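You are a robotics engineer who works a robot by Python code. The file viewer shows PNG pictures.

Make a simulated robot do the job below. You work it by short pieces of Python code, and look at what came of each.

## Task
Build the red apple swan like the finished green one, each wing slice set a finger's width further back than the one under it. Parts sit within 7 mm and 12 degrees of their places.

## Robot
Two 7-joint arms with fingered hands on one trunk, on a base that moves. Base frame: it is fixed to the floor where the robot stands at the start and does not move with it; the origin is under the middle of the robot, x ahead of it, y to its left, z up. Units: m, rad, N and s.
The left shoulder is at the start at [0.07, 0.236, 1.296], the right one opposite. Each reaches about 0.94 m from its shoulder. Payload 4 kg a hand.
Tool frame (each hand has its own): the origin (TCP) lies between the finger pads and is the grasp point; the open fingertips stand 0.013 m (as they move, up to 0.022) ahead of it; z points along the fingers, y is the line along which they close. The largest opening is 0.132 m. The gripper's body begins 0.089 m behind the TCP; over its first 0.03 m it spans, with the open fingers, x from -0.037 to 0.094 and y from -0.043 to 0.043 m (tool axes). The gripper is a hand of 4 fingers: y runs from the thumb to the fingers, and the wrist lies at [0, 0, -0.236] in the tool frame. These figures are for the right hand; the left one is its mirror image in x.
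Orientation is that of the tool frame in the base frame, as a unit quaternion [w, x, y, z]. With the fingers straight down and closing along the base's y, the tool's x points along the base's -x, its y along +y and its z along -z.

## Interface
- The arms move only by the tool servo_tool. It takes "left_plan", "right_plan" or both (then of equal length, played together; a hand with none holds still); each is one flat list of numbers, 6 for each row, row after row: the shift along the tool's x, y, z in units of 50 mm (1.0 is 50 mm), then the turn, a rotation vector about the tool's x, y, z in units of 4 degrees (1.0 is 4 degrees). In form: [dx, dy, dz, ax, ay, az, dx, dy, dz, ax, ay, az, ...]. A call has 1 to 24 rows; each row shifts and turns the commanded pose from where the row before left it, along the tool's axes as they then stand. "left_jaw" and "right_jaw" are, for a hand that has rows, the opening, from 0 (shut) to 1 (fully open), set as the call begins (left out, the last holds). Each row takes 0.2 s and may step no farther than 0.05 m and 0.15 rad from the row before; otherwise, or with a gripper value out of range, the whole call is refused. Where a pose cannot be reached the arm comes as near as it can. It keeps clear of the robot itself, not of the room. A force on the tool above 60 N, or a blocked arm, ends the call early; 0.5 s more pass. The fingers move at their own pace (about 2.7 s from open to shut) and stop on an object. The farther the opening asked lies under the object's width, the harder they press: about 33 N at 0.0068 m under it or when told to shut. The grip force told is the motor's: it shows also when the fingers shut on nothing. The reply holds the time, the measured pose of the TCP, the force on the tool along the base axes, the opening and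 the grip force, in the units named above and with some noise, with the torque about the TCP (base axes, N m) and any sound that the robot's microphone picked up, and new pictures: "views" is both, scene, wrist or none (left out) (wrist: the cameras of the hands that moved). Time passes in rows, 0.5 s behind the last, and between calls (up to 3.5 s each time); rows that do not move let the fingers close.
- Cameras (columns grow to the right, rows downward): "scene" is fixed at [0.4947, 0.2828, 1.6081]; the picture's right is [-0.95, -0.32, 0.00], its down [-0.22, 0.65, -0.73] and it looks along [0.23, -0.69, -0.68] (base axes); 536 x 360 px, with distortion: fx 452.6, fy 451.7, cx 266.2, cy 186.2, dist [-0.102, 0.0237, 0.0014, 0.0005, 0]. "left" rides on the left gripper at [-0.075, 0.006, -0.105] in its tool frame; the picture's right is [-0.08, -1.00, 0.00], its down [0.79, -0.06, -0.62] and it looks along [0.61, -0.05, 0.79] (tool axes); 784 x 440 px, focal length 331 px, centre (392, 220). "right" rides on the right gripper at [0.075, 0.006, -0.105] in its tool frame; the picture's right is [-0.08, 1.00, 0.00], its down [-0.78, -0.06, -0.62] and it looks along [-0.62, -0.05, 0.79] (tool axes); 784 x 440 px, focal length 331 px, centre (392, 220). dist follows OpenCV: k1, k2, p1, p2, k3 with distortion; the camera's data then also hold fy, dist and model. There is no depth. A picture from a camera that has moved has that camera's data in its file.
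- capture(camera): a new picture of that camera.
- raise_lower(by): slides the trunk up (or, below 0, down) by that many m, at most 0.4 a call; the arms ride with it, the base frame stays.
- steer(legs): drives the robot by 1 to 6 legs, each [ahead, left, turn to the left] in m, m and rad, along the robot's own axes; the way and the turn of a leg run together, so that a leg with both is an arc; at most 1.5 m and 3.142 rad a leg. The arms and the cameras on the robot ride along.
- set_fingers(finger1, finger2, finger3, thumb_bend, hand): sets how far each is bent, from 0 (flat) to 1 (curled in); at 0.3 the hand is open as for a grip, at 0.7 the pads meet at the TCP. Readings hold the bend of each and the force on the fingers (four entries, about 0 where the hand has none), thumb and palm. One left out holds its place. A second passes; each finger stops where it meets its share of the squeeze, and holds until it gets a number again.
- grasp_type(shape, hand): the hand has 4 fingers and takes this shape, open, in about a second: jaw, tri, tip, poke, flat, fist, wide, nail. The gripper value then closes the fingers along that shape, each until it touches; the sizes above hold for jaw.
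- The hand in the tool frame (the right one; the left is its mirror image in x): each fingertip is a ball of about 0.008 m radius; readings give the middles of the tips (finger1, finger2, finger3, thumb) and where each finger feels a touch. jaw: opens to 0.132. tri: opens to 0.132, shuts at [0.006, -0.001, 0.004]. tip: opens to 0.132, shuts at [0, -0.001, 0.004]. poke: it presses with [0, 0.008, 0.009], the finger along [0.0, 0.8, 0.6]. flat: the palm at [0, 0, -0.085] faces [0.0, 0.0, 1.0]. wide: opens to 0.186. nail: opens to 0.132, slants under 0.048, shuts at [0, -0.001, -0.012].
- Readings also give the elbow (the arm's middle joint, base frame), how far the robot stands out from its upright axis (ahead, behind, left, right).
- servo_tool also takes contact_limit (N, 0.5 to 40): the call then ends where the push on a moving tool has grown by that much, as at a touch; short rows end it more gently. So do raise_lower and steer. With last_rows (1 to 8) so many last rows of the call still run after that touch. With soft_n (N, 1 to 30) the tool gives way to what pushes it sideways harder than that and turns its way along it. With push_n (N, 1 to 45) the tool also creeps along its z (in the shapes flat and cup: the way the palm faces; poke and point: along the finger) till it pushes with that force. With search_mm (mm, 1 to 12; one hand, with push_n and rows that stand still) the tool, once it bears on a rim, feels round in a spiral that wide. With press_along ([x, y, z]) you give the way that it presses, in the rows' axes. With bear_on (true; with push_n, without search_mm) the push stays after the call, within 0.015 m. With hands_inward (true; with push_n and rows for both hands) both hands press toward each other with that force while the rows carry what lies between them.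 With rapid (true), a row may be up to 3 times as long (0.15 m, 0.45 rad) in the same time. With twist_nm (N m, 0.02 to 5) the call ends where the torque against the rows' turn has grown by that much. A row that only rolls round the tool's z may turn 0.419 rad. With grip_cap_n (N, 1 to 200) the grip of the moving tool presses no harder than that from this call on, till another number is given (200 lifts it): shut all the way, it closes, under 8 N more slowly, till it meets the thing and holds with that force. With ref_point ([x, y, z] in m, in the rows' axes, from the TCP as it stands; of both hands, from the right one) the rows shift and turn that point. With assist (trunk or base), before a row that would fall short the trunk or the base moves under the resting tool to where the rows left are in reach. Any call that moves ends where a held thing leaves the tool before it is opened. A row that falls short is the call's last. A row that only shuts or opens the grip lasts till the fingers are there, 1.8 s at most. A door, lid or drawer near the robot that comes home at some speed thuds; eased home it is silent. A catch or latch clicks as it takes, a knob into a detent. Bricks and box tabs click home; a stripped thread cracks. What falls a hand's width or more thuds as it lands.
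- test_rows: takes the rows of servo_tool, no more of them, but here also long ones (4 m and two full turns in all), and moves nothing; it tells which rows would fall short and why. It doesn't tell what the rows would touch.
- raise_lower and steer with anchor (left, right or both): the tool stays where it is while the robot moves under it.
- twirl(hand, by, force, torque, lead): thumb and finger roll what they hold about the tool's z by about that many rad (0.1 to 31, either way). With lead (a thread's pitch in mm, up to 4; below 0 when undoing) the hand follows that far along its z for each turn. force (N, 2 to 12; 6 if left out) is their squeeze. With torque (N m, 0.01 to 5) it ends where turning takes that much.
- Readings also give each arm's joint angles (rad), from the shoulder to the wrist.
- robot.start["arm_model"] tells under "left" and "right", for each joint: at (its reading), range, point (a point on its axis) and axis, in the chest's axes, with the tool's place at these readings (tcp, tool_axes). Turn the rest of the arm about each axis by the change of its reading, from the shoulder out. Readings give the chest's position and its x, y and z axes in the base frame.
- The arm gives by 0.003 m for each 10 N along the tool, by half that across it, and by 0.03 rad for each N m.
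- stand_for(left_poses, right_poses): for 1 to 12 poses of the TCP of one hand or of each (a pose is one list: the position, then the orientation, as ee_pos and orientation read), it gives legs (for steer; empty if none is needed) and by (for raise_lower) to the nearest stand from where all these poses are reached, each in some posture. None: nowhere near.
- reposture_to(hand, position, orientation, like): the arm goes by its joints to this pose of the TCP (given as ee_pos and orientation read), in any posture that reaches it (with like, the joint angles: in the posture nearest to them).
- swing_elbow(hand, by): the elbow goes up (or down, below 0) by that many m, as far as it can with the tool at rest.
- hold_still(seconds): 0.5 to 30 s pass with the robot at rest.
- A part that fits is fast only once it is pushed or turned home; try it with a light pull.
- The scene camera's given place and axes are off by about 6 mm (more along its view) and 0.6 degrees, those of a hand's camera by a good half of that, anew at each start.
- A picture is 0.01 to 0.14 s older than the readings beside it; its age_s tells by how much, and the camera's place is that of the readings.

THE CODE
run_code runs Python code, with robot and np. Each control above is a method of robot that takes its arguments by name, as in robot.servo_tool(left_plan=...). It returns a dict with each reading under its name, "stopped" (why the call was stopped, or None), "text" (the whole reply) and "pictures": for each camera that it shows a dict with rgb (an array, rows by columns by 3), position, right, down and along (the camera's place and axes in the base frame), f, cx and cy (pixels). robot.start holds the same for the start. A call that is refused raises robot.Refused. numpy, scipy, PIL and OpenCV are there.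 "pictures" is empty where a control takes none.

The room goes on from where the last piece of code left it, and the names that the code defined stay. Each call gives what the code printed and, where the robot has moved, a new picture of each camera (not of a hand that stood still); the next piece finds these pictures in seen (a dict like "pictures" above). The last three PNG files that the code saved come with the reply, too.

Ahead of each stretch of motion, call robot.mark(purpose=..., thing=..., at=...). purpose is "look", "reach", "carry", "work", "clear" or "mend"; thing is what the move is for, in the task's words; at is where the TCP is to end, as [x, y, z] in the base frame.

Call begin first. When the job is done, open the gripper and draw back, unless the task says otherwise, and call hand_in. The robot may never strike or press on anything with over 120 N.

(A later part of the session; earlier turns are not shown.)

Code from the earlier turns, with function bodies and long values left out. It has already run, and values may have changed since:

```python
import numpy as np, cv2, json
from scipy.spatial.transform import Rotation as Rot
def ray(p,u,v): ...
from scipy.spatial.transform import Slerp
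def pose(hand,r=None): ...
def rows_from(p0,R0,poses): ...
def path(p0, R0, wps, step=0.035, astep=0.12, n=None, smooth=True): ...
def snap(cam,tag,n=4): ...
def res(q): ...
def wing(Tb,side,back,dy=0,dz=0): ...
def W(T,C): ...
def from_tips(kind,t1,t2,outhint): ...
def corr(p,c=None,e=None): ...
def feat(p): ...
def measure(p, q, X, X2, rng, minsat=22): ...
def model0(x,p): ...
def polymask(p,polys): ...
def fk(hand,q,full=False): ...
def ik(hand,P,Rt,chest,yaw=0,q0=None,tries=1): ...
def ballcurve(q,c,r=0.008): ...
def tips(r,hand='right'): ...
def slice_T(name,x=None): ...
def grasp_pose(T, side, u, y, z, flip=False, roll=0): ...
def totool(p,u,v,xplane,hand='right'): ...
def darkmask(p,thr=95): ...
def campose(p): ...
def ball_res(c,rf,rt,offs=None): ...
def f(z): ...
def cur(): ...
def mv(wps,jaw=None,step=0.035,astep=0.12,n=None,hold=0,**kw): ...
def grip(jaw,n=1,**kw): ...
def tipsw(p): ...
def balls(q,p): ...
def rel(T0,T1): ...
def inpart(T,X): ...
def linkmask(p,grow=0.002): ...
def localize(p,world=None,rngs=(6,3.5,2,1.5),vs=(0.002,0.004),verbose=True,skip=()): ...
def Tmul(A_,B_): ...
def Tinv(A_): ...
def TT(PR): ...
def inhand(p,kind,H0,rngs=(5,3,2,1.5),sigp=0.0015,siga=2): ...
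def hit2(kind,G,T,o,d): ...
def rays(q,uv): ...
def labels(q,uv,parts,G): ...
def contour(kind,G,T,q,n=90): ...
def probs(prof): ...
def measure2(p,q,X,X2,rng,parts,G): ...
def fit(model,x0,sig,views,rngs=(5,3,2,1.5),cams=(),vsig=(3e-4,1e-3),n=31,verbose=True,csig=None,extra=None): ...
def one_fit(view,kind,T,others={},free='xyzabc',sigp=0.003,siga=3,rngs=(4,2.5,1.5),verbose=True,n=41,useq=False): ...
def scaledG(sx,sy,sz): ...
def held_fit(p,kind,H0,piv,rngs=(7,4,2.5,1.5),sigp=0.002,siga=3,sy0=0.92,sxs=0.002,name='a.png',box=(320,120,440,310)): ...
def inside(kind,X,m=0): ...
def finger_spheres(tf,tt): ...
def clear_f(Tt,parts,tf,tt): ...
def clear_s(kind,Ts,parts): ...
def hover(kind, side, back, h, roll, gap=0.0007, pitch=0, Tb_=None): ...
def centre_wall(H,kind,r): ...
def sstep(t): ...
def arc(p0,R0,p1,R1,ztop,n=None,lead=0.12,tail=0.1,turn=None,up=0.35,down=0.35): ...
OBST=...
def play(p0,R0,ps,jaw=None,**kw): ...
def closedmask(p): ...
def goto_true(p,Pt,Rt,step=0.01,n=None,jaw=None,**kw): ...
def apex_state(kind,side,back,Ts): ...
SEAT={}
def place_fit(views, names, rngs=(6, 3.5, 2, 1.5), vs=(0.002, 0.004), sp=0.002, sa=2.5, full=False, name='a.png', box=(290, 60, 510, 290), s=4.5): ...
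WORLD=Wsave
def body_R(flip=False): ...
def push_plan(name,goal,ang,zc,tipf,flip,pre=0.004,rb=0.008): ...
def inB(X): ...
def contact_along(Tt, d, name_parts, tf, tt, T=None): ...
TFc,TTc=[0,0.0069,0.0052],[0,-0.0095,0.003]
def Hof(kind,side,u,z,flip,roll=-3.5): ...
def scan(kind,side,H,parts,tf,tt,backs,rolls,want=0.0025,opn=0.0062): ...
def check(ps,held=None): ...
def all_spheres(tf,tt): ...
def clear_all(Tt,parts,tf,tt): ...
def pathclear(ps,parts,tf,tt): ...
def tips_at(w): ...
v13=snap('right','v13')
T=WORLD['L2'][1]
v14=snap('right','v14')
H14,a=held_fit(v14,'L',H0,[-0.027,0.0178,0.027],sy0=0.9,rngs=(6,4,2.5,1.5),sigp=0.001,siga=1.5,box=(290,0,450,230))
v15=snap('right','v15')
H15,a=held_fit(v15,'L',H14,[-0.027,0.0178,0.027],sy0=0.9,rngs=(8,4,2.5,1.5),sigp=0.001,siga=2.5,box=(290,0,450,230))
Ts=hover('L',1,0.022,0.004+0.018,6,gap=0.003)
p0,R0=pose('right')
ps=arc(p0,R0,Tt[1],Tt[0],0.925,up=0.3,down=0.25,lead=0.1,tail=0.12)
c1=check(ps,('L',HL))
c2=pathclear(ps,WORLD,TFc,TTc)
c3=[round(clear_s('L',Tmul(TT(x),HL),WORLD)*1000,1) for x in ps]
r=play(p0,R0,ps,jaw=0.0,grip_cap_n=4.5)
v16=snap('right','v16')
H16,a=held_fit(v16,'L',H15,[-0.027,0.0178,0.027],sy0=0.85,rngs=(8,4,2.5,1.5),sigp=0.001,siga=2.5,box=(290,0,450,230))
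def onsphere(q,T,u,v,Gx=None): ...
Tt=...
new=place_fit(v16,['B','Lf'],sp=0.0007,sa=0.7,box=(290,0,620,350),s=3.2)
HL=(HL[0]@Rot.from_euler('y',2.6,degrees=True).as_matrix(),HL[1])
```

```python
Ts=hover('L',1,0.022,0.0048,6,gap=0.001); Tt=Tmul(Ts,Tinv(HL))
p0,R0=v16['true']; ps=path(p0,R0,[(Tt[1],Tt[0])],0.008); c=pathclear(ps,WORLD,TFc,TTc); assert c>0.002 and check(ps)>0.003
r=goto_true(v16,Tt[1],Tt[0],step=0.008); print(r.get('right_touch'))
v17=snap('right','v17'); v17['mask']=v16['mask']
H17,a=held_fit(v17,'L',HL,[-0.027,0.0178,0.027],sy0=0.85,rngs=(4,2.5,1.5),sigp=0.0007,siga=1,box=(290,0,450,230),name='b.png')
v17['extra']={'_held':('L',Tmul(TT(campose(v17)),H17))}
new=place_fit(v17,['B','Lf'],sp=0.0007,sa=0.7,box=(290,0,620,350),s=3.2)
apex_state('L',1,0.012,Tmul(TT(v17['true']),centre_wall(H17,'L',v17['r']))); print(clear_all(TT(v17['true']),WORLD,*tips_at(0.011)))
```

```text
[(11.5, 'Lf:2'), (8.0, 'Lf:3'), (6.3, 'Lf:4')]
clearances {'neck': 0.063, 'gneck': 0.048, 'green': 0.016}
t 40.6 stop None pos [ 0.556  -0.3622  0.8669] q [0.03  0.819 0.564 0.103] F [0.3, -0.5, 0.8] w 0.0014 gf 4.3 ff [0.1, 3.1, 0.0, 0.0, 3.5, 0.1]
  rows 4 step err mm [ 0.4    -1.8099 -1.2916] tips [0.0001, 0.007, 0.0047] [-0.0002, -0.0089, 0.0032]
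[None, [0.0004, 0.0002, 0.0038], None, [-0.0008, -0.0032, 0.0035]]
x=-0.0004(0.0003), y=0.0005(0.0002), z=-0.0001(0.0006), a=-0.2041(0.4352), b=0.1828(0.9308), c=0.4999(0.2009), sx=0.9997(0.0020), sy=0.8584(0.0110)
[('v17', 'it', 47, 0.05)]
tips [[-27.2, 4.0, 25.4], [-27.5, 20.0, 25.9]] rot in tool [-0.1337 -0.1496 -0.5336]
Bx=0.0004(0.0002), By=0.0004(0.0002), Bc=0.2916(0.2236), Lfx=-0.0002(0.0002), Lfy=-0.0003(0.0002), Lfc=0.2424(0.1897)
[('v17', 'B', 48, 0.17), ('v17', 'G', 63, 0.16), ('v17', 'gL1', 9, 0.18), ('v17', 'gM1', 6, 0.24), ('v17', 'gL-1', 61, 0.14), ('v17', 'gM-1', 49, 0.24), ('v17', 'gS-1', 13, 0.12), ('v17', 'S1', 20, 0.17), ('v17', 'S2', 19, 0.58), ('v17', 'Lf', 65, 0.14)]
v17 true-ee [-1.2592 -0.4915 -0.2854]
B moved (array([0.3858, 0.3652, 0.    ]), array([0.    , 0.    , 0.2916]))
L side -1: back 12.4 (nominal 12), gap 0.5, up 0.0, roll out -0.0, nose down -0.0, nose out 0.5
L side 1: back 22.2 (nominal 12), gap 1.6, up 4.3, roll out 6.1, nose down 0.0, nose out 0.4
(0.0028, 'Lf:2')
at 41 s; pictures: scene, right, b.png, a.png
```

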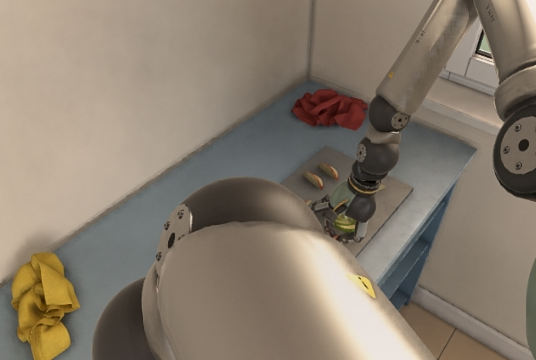

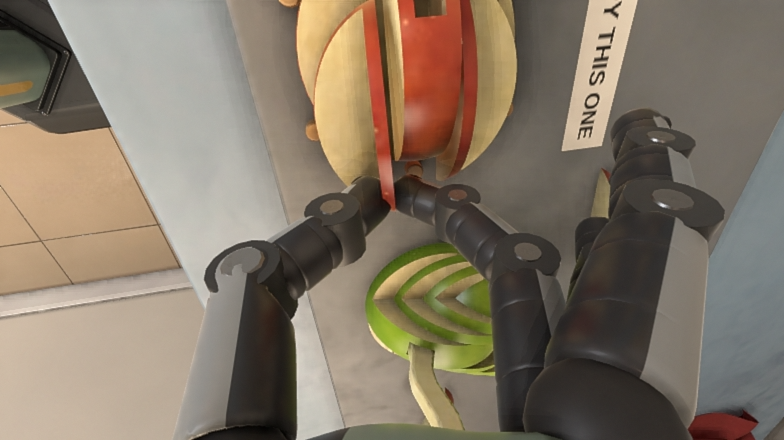

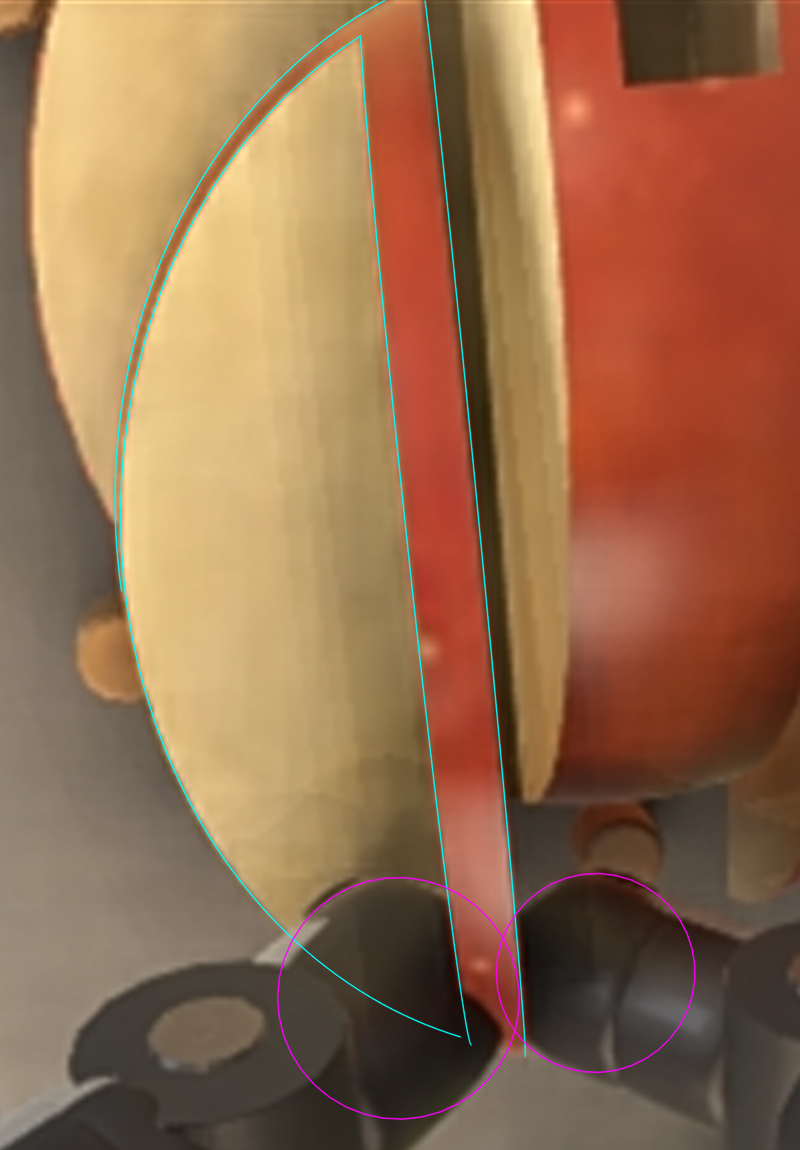

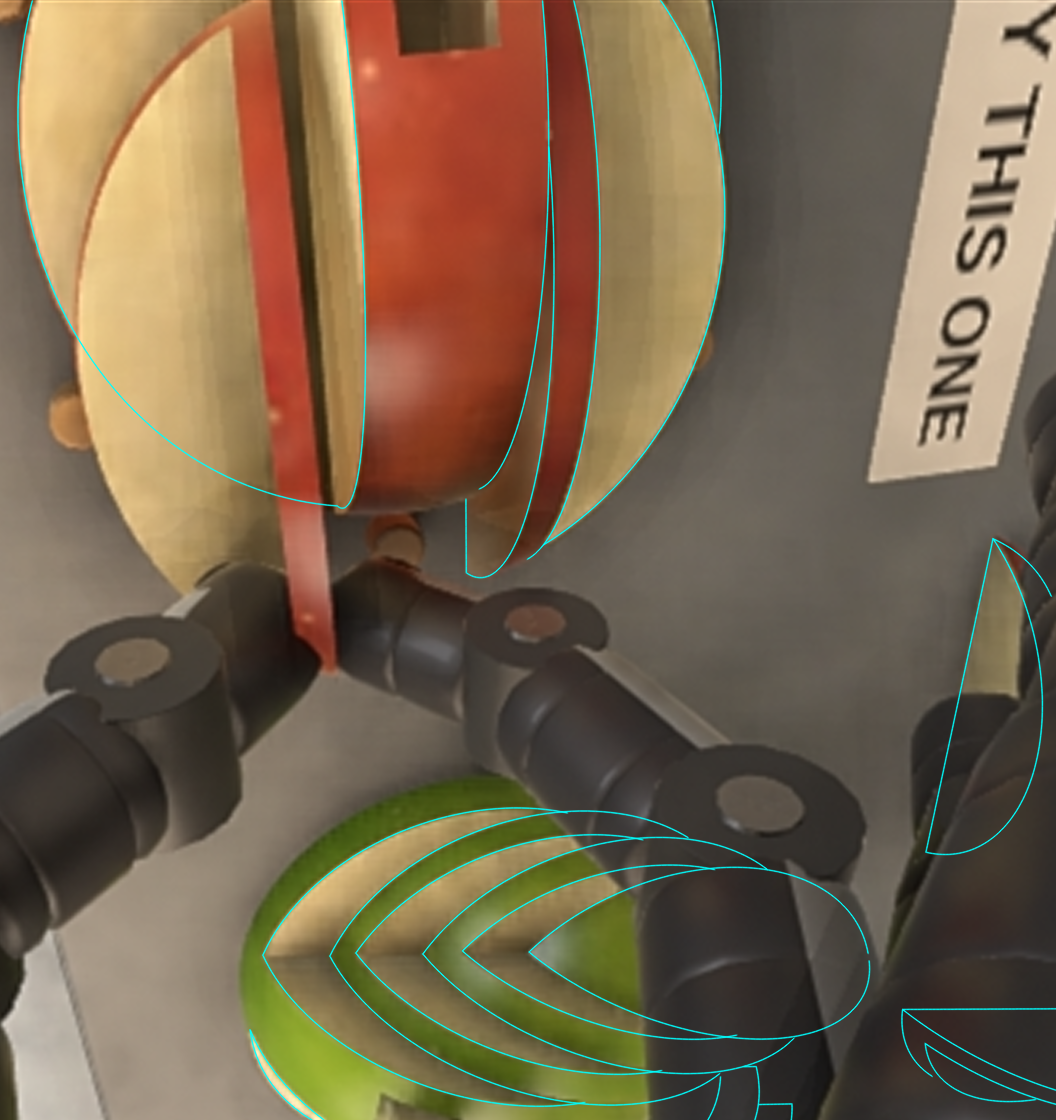

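```python
WORLD.update(new); Tb=WORLD['B'][1]; BACK=-Tb[0][:,0]; FW=-BACK; LEFT=Tb[0][:,1]
def dense(p0,R0,ps,k=3):
    out=[]
    for P,Rm in ps:
        sl=Slerp([0,1],Rot.from_matrix([R0,Rm]))
        out+=[(p0+(P-p0)*s,sl(s).as_matrix()) for s in np.arange(1,k+1)/k]; p0,R0=P,Rm
    return out
SEAT['Ln']=('L',1,0.012); WORLD['Ln']=('L',wing(Tb,1,0.0235,0.001))
tf,tt=tips_at(0.011)
goal=wing(Tb,1,0.012,0.0004)
s0,s1,s2,Rt=push_plan('Ln',goal,20,0.0145,tf,True,pre=0.006)
p0,R0=v17['true']; OUT=LEFT
Rh=Slerp([0,1],Rot.from_matrix([R0,Rt]))
ps=[(p0,R0)]*3+[(p0+BACK*0.005+[0,0,0.001]+OUT*0.0005,R0),(p0+BACK*0.014+[0,0,0.001]+OUT*0.002,Rh(0.25).as_matrix()),(p0+BACK*0.023+OUT*0.007-[0,0,0.003],Rh(0.55).as_matrix()),(s0-OUT*0.006+[0,0,0.005]+BACK*0.001,Rh(0.85).as_matrix()),(s0,Rt)]
print([inB(x[0])[0].round(1).tolist() for x in ps]); c=pathclear(dense(p0,R0,ps[2:]),WORLD,tf,tt); check(ps)
print('at end of push',clear_all((Rt,s2),{k:v for k,v in WORLD.items() if k!='Ln'},tf,tt))
```

```text
ball in slice [-46.0449  16.759   14.5   ] push mm (body frame) [11.5 -0.6  0. ]
[[-50.3, 15.2, 33.6], [-50.3, 15.2, 33.6], [-50.3, 15.2, 33.6], [-55.3, 15.7, 34.6], [-64.3, 17.2, 34.6], [-73.3, 22.2, 30.6], [-76.2, 27.3, 24.7], [-75.2, 33.3, 19.7]]
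[(1.2, 'Ln:0'), (1.2, 'Ln:0'), (1.2, 'Ln:0'), (0.8, 'Ln:0'), (0.7, 'Ln:0'), (0.8, 'Ln:0'), (1.0, 'Ln:0'), (1.8, 'Ln:0'), (3.1, 'Ln:0'), (3.5, 'Ln:0'), (4.5, 'Ln:0'), (6.0, 'Ln:0'), (5.8, 'Ln:0'), (6.0, 'Ln:0'), (6.4, 'Ln:0'), (6.0, 'Ln:1'), (5.6, 'Ln:2'), (5.2, 'Ln:3')]
clearances {'neck': 0.063, 'gneck': 0.024, 'green': -0.013}
at end of push (0.0029, 'Lf:9')
at 41 s; pictures: none, as the robot has not moved
```

```python
OBST.pop('green',None)
GREEN={k:v for k,v in WORLD.items() if k[0] in 'gG'}
ps=[(p0,R0)]*3+[(p0+BACK*0.005+[0,0,0.001]-OUT*0.001,R0),(p0+BACK*0.014+[0,0,0.001]+OUT*0.0005,Rh(0.25).as_matrix()),(p0+BACK*0.023+OUT*0.007-[0,0,0.003],Rh(0.55).as_matrix()),(s0-OUT*0.006+[0,0,0.005]+BACK*0.001,Rh(0.85).as_matrix()),(s0,Rt)]
D=dense(p0,R0,ps[2:]); c=pathclear(D,WORLD,tf,tt); cg=pathclear(D,GREEN,tf,tt); c1=check(ps); print(cg)
assert c>0.001 and cg>0.005 and c1>0.005
robot.mark(purpose='work',thing='second large red wing slice',at=s2.tolist())
r=play(p0,R0,ps,jaw=0.09)
v18=snap('right','v18'); v18['mask']=linkmask(v18,0.0)
new=place_fit(v18,['Ln','B','Lf'],sp=0.001,sa=1.5,box=(300,0,630,330),s=3.2)
```

```text
[(1.2, 'Ln:0'), (1.2, 'Ln:0'), (1.2, 'Ln:0'), (1.3, 'Ln:0'), (1.7, 'Ln:0'), (2.2, 'Ln:0'), (2.4, 'Ln:0'), (3.0, 'Ln:0'), (4.1, 'Ln:0'), (4.0, 'Ln:0'), (4.6, 'Ln:0'), (6.0, 'Ln:0'), (5.8, 'Ln:0'), (6.0, 'Ln:0'), (6.4, 'Ln:0'), (6.0, 'Ln:1'), (5.6, 'Ln:2'), (5.2, 'Ln:3')]
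[(11.4, 'gS-1:40'), (9.7, 'gS-1:40')]
clearances {'neck': 0.063, 'gneck': 0.024}
0.009699999999999999
t 43.6 stop None pos [ 0.5306 -0.3769  0.8533] q [0.002 0.824 0.567 0.001] F [-0.5, -0.4, -0.2] w 0.0121 gf 0.0 ff [0.1, 0.1, 0.0, 0.0, 0.0, 0.0]
  err mm [1.5721 2.6559 0.5577] deg [-0.1233 -0.2245 -0.2607] bend [0.01, 0.67, 0.01, 0.66] tips [0.0002, 0.0139, 0.0053] [-0.0002, -0.0157, 0.003]
Lnx=0.0005(0.0002), Lny=0.0001(0.0001), Lnc=-1.3747(0.1776), Bx=-0.0005(0.0004), By=0.0004(0.0002), Bc=0.6954(0.7444), Lfx=0.0003(0.0002), Lfy=-0.0001(0.0002), Lfc=0.0132(0.2316)
[('v18', 'B', 14, 0.15), ('v18', 'G', 39, 0.09), ('v18', 'gL1', 2, 0.1), ('v18', 'gL-1', 31, 0.38), ('v18', 'gM-1', 7, 0.21), ('v18', 'M1', 15, 0.76), ('v18', 'S2', 47, 0.35), ('v18', 'Lf', 51, 0.24), ('v18', 'Ln', 64, 0.15)]
v18 true-ee [-1.554  -2.6882 -0.6774]
L side 1: back 23.2 (nominal 12), gap 1.1, up 0.0, roll out -0.0, nose down 0.0, nose out -1.4
B moved (array([-0.5121,  0.3839,  0.    ]), array([0.    , 0.    , 0.6954]))
L side -1: back 13.1 (nominal 12), gap 0.7, up 0.0, roll out -0.0, nose down -0.0, nose out 0.8
at 44 s; pictures: scene, right, a.png
```

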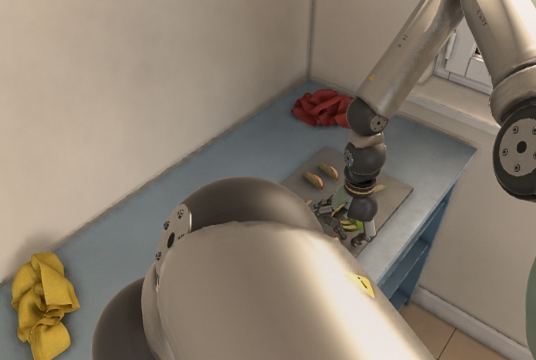

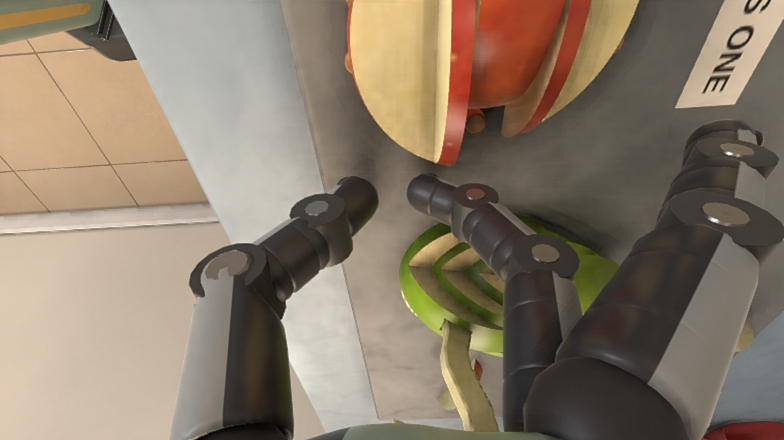

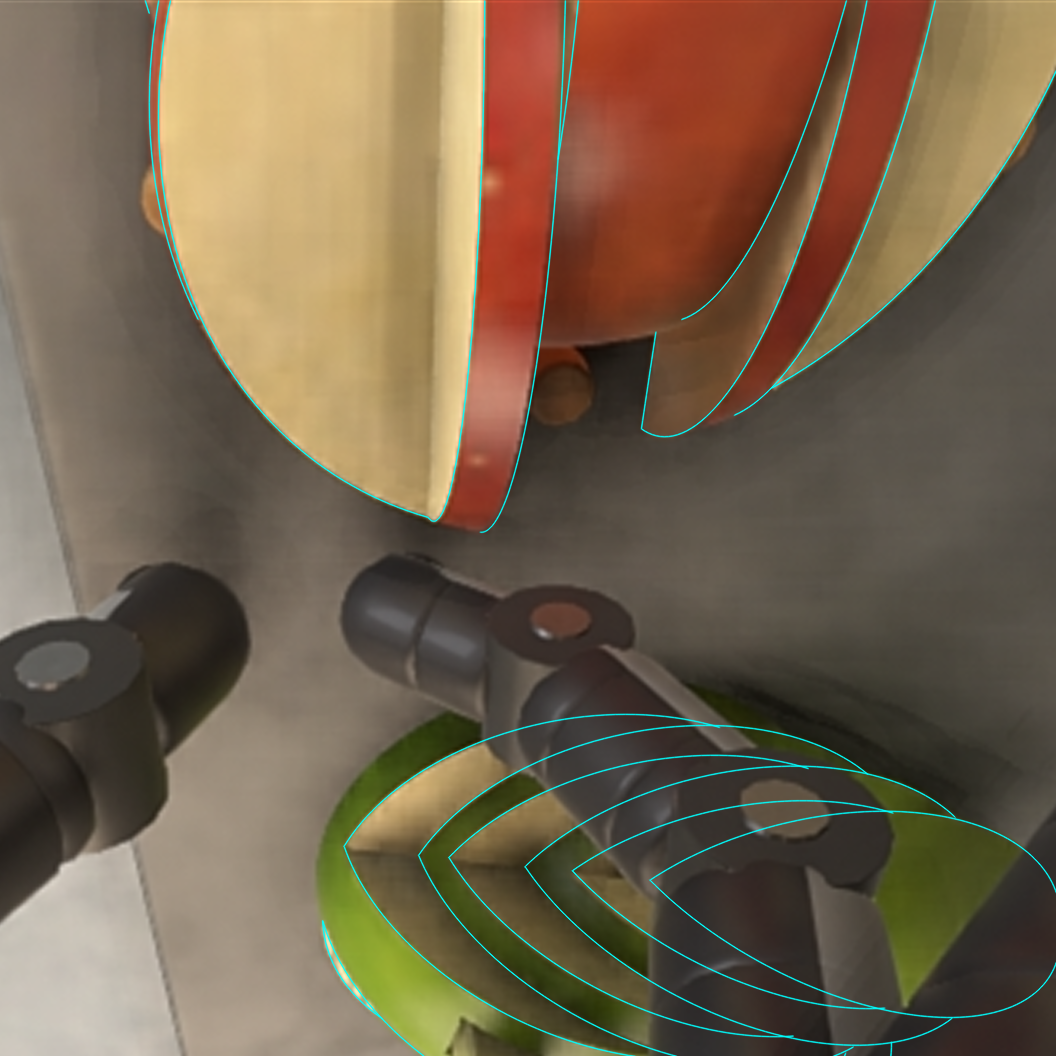

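```python
WORLD['Ln']=new['Ln']
tf,tt=r['right_fingertips'][1],r['right_fingertips'][3]
goal=wing(Tb,1,0.0125,0.0005)
s0,s1,s2,Rt=push_plan('Ln',goal,21,0.0145,tf,True,pre=0.004)
s1=s1+BACK*0.0005; s2=s2+BACK*0.0005
p0,R0=v18['true']; print(inB(p0),inB(s1),inB(s2))
ps=[(s1+BACK*0.002+OUT*0.0007,Rt)]+[(s1+(s2-s1)*f,Rt) for f in (0.18,0.45,0.7,0.9,1.0)]
rest={k:v for k,v in WORLD.items() if k!='Ln'}; c=pathclear(ps,rest,tf,tt); assert c>0.002
robot.mark(purpose='work',thing='second large red wing slice',at=s2.tolist())
r=play(p0,R0,ps)
v19=snap('right','v19'); v19['mask']=linkmask(v19,0.0); WORLD['Ln']=('L',goal)
new=place_fit(v19,['Ln','B','Lf'],sp=0.001,sa=1.5,box=(300,0,630,330),s=3.2)
```

```text
ball in slice [-45.7454  17.56    14.5   ] push mm (body frame) [10.5297 -1.6822  0.    ]
[[-75.2069  33.2828  19.5803]] [[-69.4751  33.6422  19.8   ]] [[-58.9454  31.96    19.8   ]]
[(11.0, 'Lf:9'), (8.6, 'Lf:9'), (6.5, 'Lf:9'), (4.8, 'Lf:9'), (4.0, 'Lf:9')]
t 45.2 stop None pos [ 0.537  -0.3633  0.8529] q [ 0.001  0.824  0.567 -0.004] F [-0.2, 0.8, 0.2] w 0.0121 gf 0.0 ff [0.0, 0.1, 0.0, 0.0, 0.0, 0.1]
  err mm [0.975  1.541  0.0577] deg [-0.3549  0.3118 -0.2607] bend [0.01, 0.67, 0.01, 0.66] tips [0.0002, 0.0139, 0.0053] [-0.0002, -0.0157, 0.003]
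Lnx=-0.0016(0.0002), Lny=0.0021(0.0002), Lnc=4.3716(0.1883), Bx=-0.0009(0.0002), By=0.0001(0.0002), Bc=-0.4467(0.3003), Lfx=0.0001(0.0002), Lfy=-0.0001(0.0002), Lfc=0.1946(0.1919)
[('v19', 'B', 24, 0.14), ('v19', 'G', 37, 0.11), ('v19', 'gL1', 2, 0.35), ('v19', 'gL-1', 40, 0.21), ('v19', 'gM-1', 17, 0.19), ('v19', 'M1', 5, 0.55), ('v19', 'S2', 43, 0.42), ('v19', 'Lf', 59, 0.22), ('v19', 'Ln', 59, 0.17)]
v19 true-ee [-1.033  -1.4246 -0.2093]
L side 1: back 13.4 (nominal 12), gap 2.6, up 0.0, roll out -0.0, nose down 0.0, nose out 4.4
B moved (array([-0.8623,  0.117 ,  0.    ]), array([ 0.    ,  0.    , -0.4467]))
L side -1: back 12.9 (nominal 12), gap 0.7, up 0.0, roll out -0.0, nose down -0.0, nose out 0.6
at 45 s; pictures: scene, right, a.png
```

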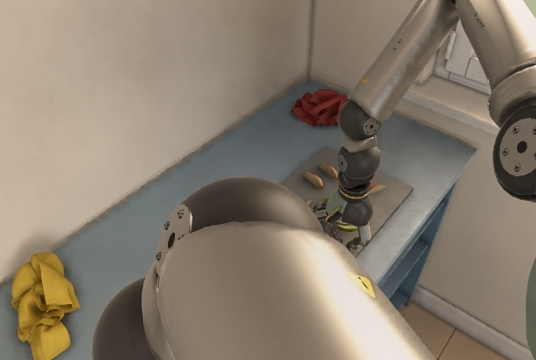

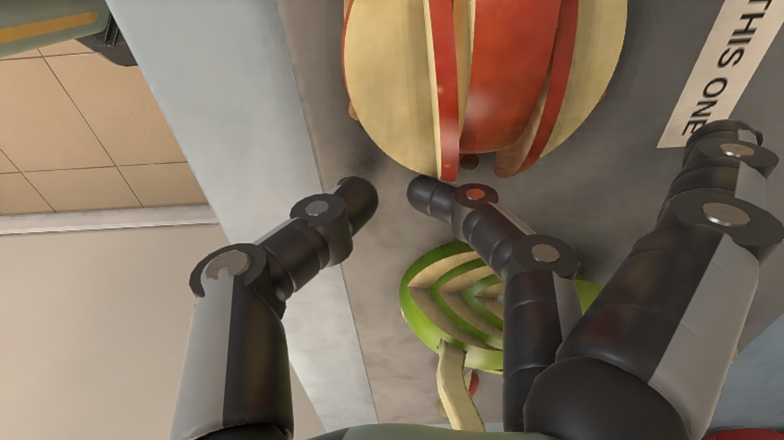

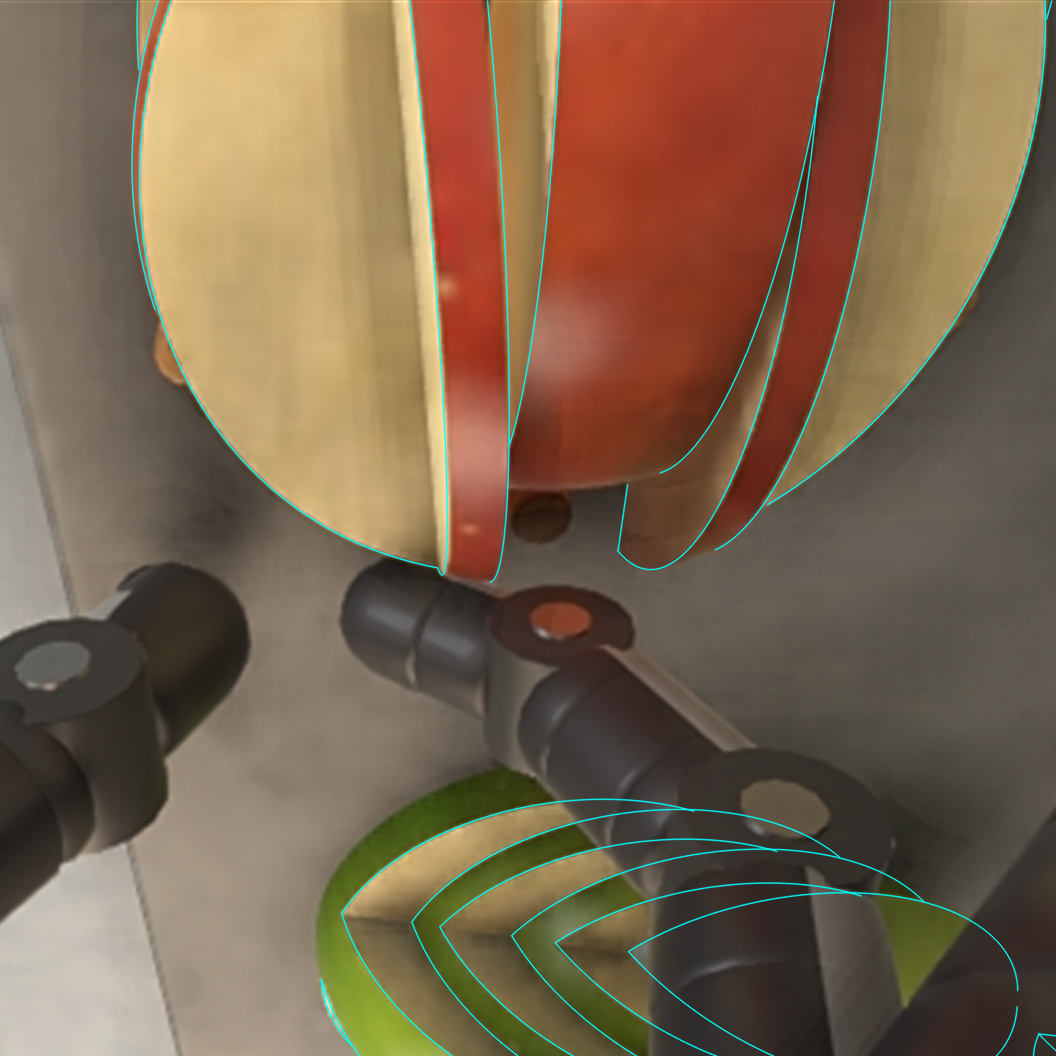

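```python
def totool(p,u,v,xplane):
    q=corr(p); o,d=ray(q,u,v); P,Rm=campose(p); o=Rm.T@(o-P); d=Rm.T@d
    return o+d*(xplane-o[0])/d[0]
for p,pts in ((v19,[(475,194),(546,253),(316,208),(226,262)]),(v17,[(457,195),(528,251),(331,207),(240,260)])):
    print(p['r']['right_fingertips'][1],p['r']['right_fingertips'][3],[totool(p,u,v,x).round(4).tolist() for (u,v),x in zip(pts,(0.0105,0.0115,0.0115,0.0125))])
```

```text
[0.0002, 0.0139, 0.0053] [-0.0002, -0.0157, 0.003] [[0.0105, 0.0292, -0.0127], [0.0115, 0.0418, -0.0434], [0.0115, -0.0246, -0.0168], [0.0125, -0.0453, -0.0415]]
[0.0001, 0.007, 0.0047] [-0.0002, -0.0089, 0.0032] [[0.0105, 0.0232, -0.0127], [0.0115, 0.0374, -0.0424], [0.0115, -0.0195, -0.0167], [0.0125, -0.0415, -0.041]]
at 45 s; pictures: none, as the robot has not moved
```

```python
def finger_spheres(tf,tt):
    out=[]; w=max(0,tf[1]-0.007)
    for tip,r0,dip,pip in ((tf,0.008,np.array([0,0.0162-0.2*w,-0.0174-0.1*w]),np.array([0,0.0374+0.5*w,-0.043])),(tt,0.0100,np.array([0,-0.0106+0.17*w,-0.0199]),np.array([0,-0.0415-0.55*w,-0.041]))):
        tip=np.array(tip,float)
        for s in np.linspace(0,1,9): out.append((tip+dip*s,r0+0.0008*s))
        out.append((tip+dip,r0+0.003))
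        for s in np.linspace(0,1,6): out.append((tip+dip+(pip-tip-dip)*s,r0+0.002))
    return np.array([o[0] for o in out]),np.array([o[1] for o in out])
WORLD.update(new); Tb=WORLD['B'][1]; BACK=-Tb[0][:,0]; FW=-BACK; LEFT=Tb[0][:,1]; OUT=LEFT
apex_state(*SEAT['Ln'],WORLD['Ln'][1]); apex_state(*SEAT['Lf'],WORLD['Lf'][1])
Rt=body_R(True); o=Rt@np.array(tf)
def ballat(x,y,z): return W(Tb,np.array([x,y,z])/1000)-o
st=ballat(-7,60,16)
sA,cA=contact_along((Rt,st),-OUT,{'Ln':WORLD['Ln']},tf,tt)
goal=wing(Tb,1,0.0125,0.0002)
sB,cB=contact_along((Rt,st),-OUT,{'Ln':('L',goal)},tf,tt); print(sA,cA,sB,cB)
p0,R0=v19['true']
ps=[(ballat(-62,23,15),Rt),(ballat(-57,38,16),Rt),(ballat(-42,52,16),Rt),(ballat(-23,59.5,16),Rt),(ballat(-9,59,16),Rt),(st-OUT*(sA-0.0012)+BACK*0.001,Rt)]
c=pathclear(dense(p0,R0,ps),WORLD,tf,tt); check(ps)
push=[(st-OUT*(sA+(sB-sA)*f)+BACK*0.001*(1-f),Rt) for f in (0.45,0.85,1.0)]
print(pathclear(push,{k:v for k,v in WORLD.items() if k!='Ln'},tf,tt))
```

```text
L side 1: back 12.6 (nominal 12), gap 2.4, up 0.0, roll out -0.0, nose down 0.0, nose out 4.8
L side -1: back 12.0 (nominal 12), gap 0.9, up 0.0, roll out -0.0, nose down -0.0, nose out 0.1
0.007982897624298886 Ln:1 0.010273217636090596 Ln:1
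[(1.2, 'Ln:0'), (3.1, 'Ln:1'), (4.9, 'Ln:1'), (5.4, 'Ln:2'), (5.5, 'Ln:9'), (6.5, 'Ln:9'), (6.6, 'Ln:9'), (4.8, 'Lf:34'), (1.5, 'Lf:34'), (-0.2, 'Lf:33'), (-2.7, 'Lf:33'), (-4.6, 'Lf:33'), (-3.7, 'Lf:33'), (-2.3, 'Lf:33'), (-2.4, 'Lf:41'), (-1.0, 'Lf:41'), (0.6, 'Lf:41'), (0.8, 'Ln:2')]
clearances {'neck': 0.037, 'gneck': 0.036}
[(3.4, 'B:0'), (2.7, 'B:0'), (2.4, 'B:0')]
0.0024
at 45 s; pictures: none, as the robot has not moved
```

```python
def rolled(Rt,side,deg): return Rot.from_rotvec(-side*FW*np.radians(deg)).as_matrix()@Rt
R1=body_R(True); Rt=rolled(R1,1,9); print('thumb side z',(Rt@np.array(tt))[2]-(Rt@np.array(tf))[2]); o=Rt@np.array(tf)
st=ballat(-7,60,16.5)
sA,cA=contact_along((Rt,st),-OUT,{'Ln':WORLD['Ln']},tf,tt)
sB,cB=contact_along((Rt,st),-OUT,{'Ln':('L',goal)},tf,tt); print(sA,cA,sB,cB)
Ra=rolled(R1,1,3); Rb=rolled(R1,1,7)
bl=lambda x,y,z,Rr:(W(Tb,np.array([x,y,z])/1000)-Rr@np.array(tf),Rr)
ps=[bl(-62,23,15.5,Ra),bl(-57,38,16.5,Rb),bl(-42,52,16.5,Rt),bl(-23,59.5,16.5,Rt),bl(-9,59,16.5,Rt),(st-OUT*(sA-0.0015)+BACK*0.001,Rt)]
push=[(st-OUT*(sA+(sB-sA)*f)+BACK*0.001*(1-f),Rt) for f in (0.4,0.8,1.0)]
rest={k:v for k,v in WORLD.items() if k!='Ln'}
c=pathclear(dense(p0,R0,ps),WORLD,tf,tt); c1=check(ps); c2=pathclear(dense(p0,R0,ps+push),rest,tf,tt)
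print('thumb bottom',inB(W(TT(push[-1]),np.array(tt)))[0,2]-10)
assert c>0.0005 and c2>0.002 and c1>0.005
robot.mark(purpose='work',thing='second large red wing slice',at=push[-1][0].tolist())
r=play(p0,R0,ps+push); print(r.get('right_touch'))
v20=snap('right','v20'); v20['mask']=linkmask(v20,0.0); WORLD['Ln']=('L',wing(Tb,1,0.0125,0.001))
new=place_fit(v20,['Ln','B','Lf'],sp=0.001,sa=2,box=(380,30,680,330),s=3.5)
```

```text
thumb side z -0.0023587769818220194
0.008900475284008447 Ln:1 0.011184636556560632 Ln:1
[(1.2, 'Ln:0'), (3.2, 'Ln:0'), (5.2, 'Ln:0'), (5.7, 'Ln:1'), (6.7, 'Ln:1'), (8.2, 'Ln:2'), (7.4, 'Ln:2'), (7.4, 'Ln:2'), (5.6, 'Lf:33'), (4.1, 'Lf:33'), (3.1, 'Lf:32'), (1.6, 'Lf:32'), (2.5, 'Lf:32'), (3.8, 'Lf:32'), (3.7, 'Lf:40'), (4.7, 'Ln:2'), (3.0, 'Ln:1'), (1.2, 'Ln:1')]
clearances {'neck': 0.041, 'gneck': 0.036}
[(10.2, 'Lf:9'), (8.7, 'Lf:33'), (5.6, 'Lf:33'), (4.1, 'Lf:33'), (3.1, 'Lf:32'), (1.6, 'Lf:32'), (2.5, 'Lf:32'), (3.8, 'Lf:32'), (3.7, 'Lf:40'), (5.2, 'Lf:40'), (6.9, 'B:0'), (5.1, 'B:0'), (4.4, 'B:0'), (3.8, 'B:0'), (3.2, 'B:0'), (2.9, 'B:0'), (2.7, 'B:0'), (2.5, 'B:0'), (2.3, 'B:0'), (2.2, 'B:0'), (2.1, 'B:0')]
thumb bottom 4.141223018177888
Traceback (most recent call last):
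  File "code55", line 14, in <module>
    assert c>0.0005 and c2>0.002 and c1>0.005
           ^^^^^^^^^^^^^^^^^^^^^^^^^^^^^^^^^^
AssertionError
at 45 s; pictures: none, as the robot has not moved
```

```python
Rt=rolled(R1,1,10); o=Rt@np.array(tf); st=ballat(-7,60,17.5)
sA,cA=contact_along((Rt,st),-OUT,{'Ln':WORLD['Ln']},tf,tt)
sB,cB=contact_along((Rt,st),-OUT,{'Ln':('L',goal)},tf,tt); print(sA,cA,sB,cB)
Ra=rolled(R1,1,4); Rb=rolled(R1,1,8)
ps=[bl(-62,23,17,Ra),bl(-57,38,20,Rb),bl(-42,51,21,Rt),bl(-23,58,20,Rt),bl(-9,57,18.5,Rt),(st-OUT*(sA-0.0015)+BACK*0.001,Rt)]
push=[(st-OUT*(sA+(sB-sA)*f)+BACK*0.001*(1-f),Rt) for f in (0.4,0.8,1.0)]
c=pathclear(dense(p0,R0,ps),WORLD,tf,tt); c1=check(ps); c2=pathclear(dense(p0,R0,ps+push),rest,tf,tt)
assert c>0.0005 and c2>0.002 and c1>0.005
robot.mark(purpose='work',thing='second large red wing slice',at=push[-1][0].tolist())
r=play(p0,R0,ps+push); print(r.get('right_touch'))
v20=snap('right','v20'); v20['mask']=linkmask(v20,0.0); WORLD['Ln']=('L',wing(Tb,1,0.0125,0.001))
new=place_fit(v20,['Ln','B','Lf'],sp=0.001,sa=2,box=(380,30,680,330),s=3.5)
```

```text
0.009502555178564274 Ln:0 0.011792088244413575 Ln:0
[(1.4, 'Ln:0'), (3.5, 'Ln:0'), (5.6, 'Ln:0'), (6.5, 'Ln:0'), (7.7, 'Ln:0'), (9.6, 'Ln:0'), (8.8, 'Ln:0'), (8.9, 'Ln:0'), (9.6, 'Ln:0'), (8.5, 'Ln:1'), (6.7, 'Lf:32'), (5.5, 'Lf:32'), (6.3, 'Lf:32'), (6.4, 'Ln:1'), (5.9, 'Ln:1'), (4.4, 'Ln:1'), (2.8, 'Ln:1'), (1.3, 'Ln:1')]
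clearances {'neck': 0.042, 'gneck': 0.036}
[(10.5, 'Lf:9'), (10.9, 'Lf:33'), (8.6, 'Lf:32'), (6.7, 'Lf:32'), (5.5, 'Lf:32'), (6.3, 'Lf:32'), (7.4, 'Lf:32'), (7.0, 'Lf:40'), (7.9, 'Lf:40'), (6.8, 'B:0'), (5.2, 'B:0'), (4.6, 'B:0'), (4.0, 'B:0'), (3.4, 'B:0'), (3.2, 'B:0'), (3.0, 'B:0'), (2.8, 'B:0'), (2.7, 'B:0'), (2.6, 'B:0'), (2.5, 'B:0')]
t 47.2 stop None pos [ 0.526  -0.3052  0.8555] q [0.075 0.823 0.561 0.05 ] F [0.3, -1.1, 0.0] w 0.0122 gf 0.2 ff [0.0, 0.2, 0.0, 0.0, 0.0, 0.0]
  err mm [0.8668 0.6214 2.1519] deg [-0.2228 -0.28   -0.3267] bend [0.01, 0.67, 0.01, 0.66] tips [0.0002, 0.0139, 0.0053] [-0.0002, -0.0157, 0.003]
None
Lnx=-0.0009(0.0003), Lny=-0.0013(0.0003), Lnc=0.3236(0.3491), Bx=0.0003(0.0003), By=-0.0002(0.0003), Bc=0.2582(0.1926), Lfx=-0.0004(0.0004), Lfy=0.0003(0.0003), Lfc=0.4331(0.6858)
[('v20', 'B', 69, 0.07), ('v20', 'G', 35, 0.13), ('v20', 'gL-1', 14, 0.14), ('v20', 'S2', 55, 0.23), ('v20', 'Lf', 28, 0.16), ('v20', 'Ln', 60, 0.3)]
v20 true-ee [-1.2594 -0.119  -1.2693]
L side 1: back 13.4 (nominal 12), gap -0.3, up 0.0, roll out -0.0, nose down 0.0, nose out 0.3
B moved (array([ 0.2852, -0.1811,  0.    ]), array([0.    , 0.    , 0.2582]))
L side -1: back 11.7 (nominal 12), gap 1.2, up 0.0, roll out -0.0, nose down -0.0, nose out -0.3
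at 47 s; pictures: scene, right, a.png
```

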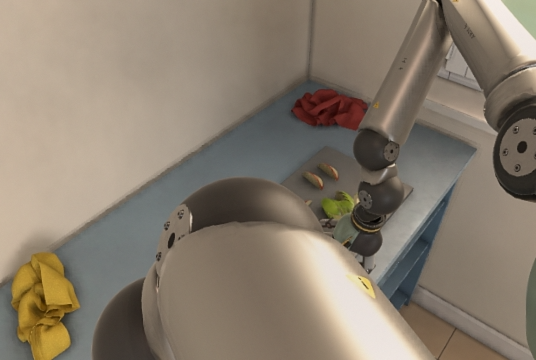

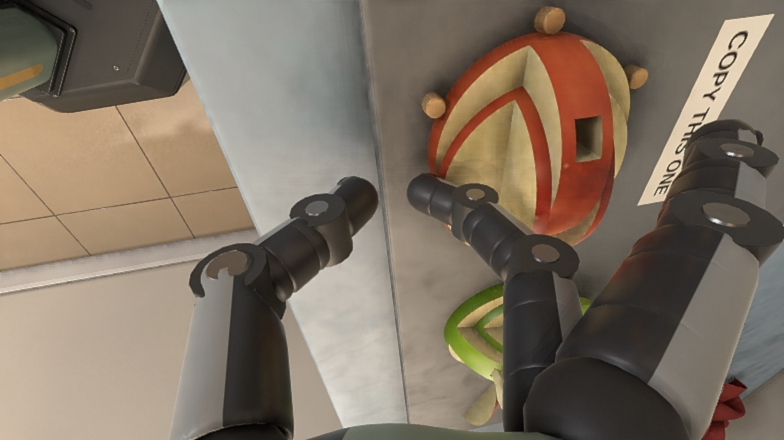

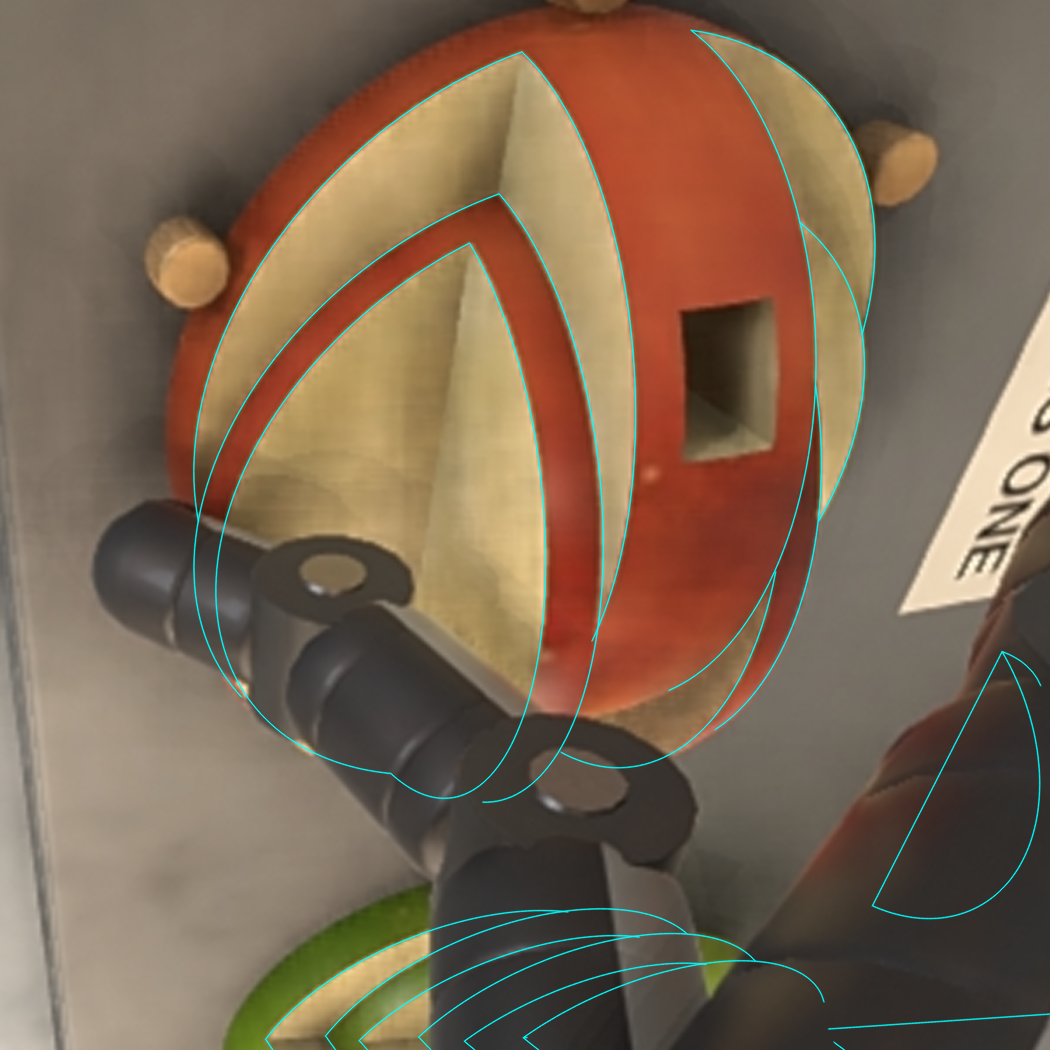

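```python
WORLD.update(new); Tb=WORLD['B'][1]; BACK=-Tb[0][:,0]; FW=-BACK; LEFT=Tb[0][:,1]
print([ (onsphere(v20['q'],Tb,380+u/3.5,30+v/3.5)) for u,v in ((681,312),(775,297),(773,449),(686,463))])
gp,gR=grasp_pose(WORLD['M1'][1],1,0.019,0.0169,0.0313,flip=True,roll=-3.5)
p0,R0=v20['true']; pa=p0+LEFT*0.004+[0,0,0.005]
ps=[(pa,R0)]+arc(pa,R0,gp+[0,0,0.03],gR,0.958,lead=0.2,up=0.38,down=0.3,tail=0.08)
D=dense(p0,R0,ps); c1=check(D+[(gp,gR)]); c2=pathclear(D[2:]+[(gp,gR)],WORLD,*tips_at(0.014))
print(robot.test_rows(right_plan=rows_from(p0,R0,ps))['text'])
assert c1>0.004 and c2>0.0005
robot.mark(purpose='reach',thing='middle red wing slice',at=gp.tolist())
r=play(p0,R0,ps,jaw=0.13)
v21=snap('right','v21'); v21['mask']=linkmask(v21,0.0)
new=place_fit(v21,['M1','M2'],sp=0.001,sa=1,box=(150,0,560,330),s=3.2)
```

```text
[(np.float64(33.72062682604786), np.float64(4.400949529906148)), (np.float64(33.822154281517975), np.float64(-4.891821797586335)), (np.float64(15.24514380574594), np.float64(-4.803057089159582)), (np.float64(15.312689001036182), np.float64(4.081375405119644))]
arc rows 16 max step 0.035 0.111
clearances {'neck': 0.044, 'gneck': 0.016}
[(6.9, 'Ln:0'), (8.5, 'Ln:0'), (10.4, 'Ln:0'), (2.2, 'M1:16')]
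right hand would fall short: row 4, 5 (row 4: joint 4 at its end (1 is at the shoulder); short by 0.024 m and 0.052 rad; another posture of the arm reaches the last pose; with assist the robot looks for a place from which the rows are in reach)
right fingertips at the last pose, as now bent (base frame): [[0.711, -0.462, 0.903], [0.68, -0.548, 0.881], [0.749, -0.488, 0.903], [0.664, -0.572, 0.881]]
t 49.2 stop None pos [ 0.5221 -0.3021  0.8824] q [0.075 0.82  0.565 0.049] F [0.7, 0.1, -0.3] w 0.0178 gf 0.0 ff [0.0, 0.0, 0.0, 0.0, 0.0, 0.0]
  err mm [-149.5366  257.9292   -2.4469] deg [  1.9311  -7.0562 -76.5223] bend [0.01, 0.65, 0.01, 0.64] tips [-0.0005, 0.0158, 0.0046] [0.0001, -0.0179, 0.0035]
M1x=0.0000(0.0010), M1y=0.0000(0.0010), M1c=0.0000(1.0000), M2x=0.0000(0.0010), M2y=0.0000(0.0010), M2c=0.0000(1.0000)
[('v21', 'B', 74, 0.09), ('v21', 'G', 39, 0.09), ('v21', 'gL-1', 19, 0.16), ('v21', 'S2', 68, 0.23), ('v21', 'Lf', 46, 0.24), ('v21', 'Ln', 69, 0.25)]
v21 true-ee [-0.9124 -1.3017  1.109 ]
M1 moved (array([0., 0., 0.]), array([0., 0., 0.]))
M2 moved (array([0., 0., 0.]), array([0., 0., 0.]))
at 49 s; pictures: scene, right, a.png
```

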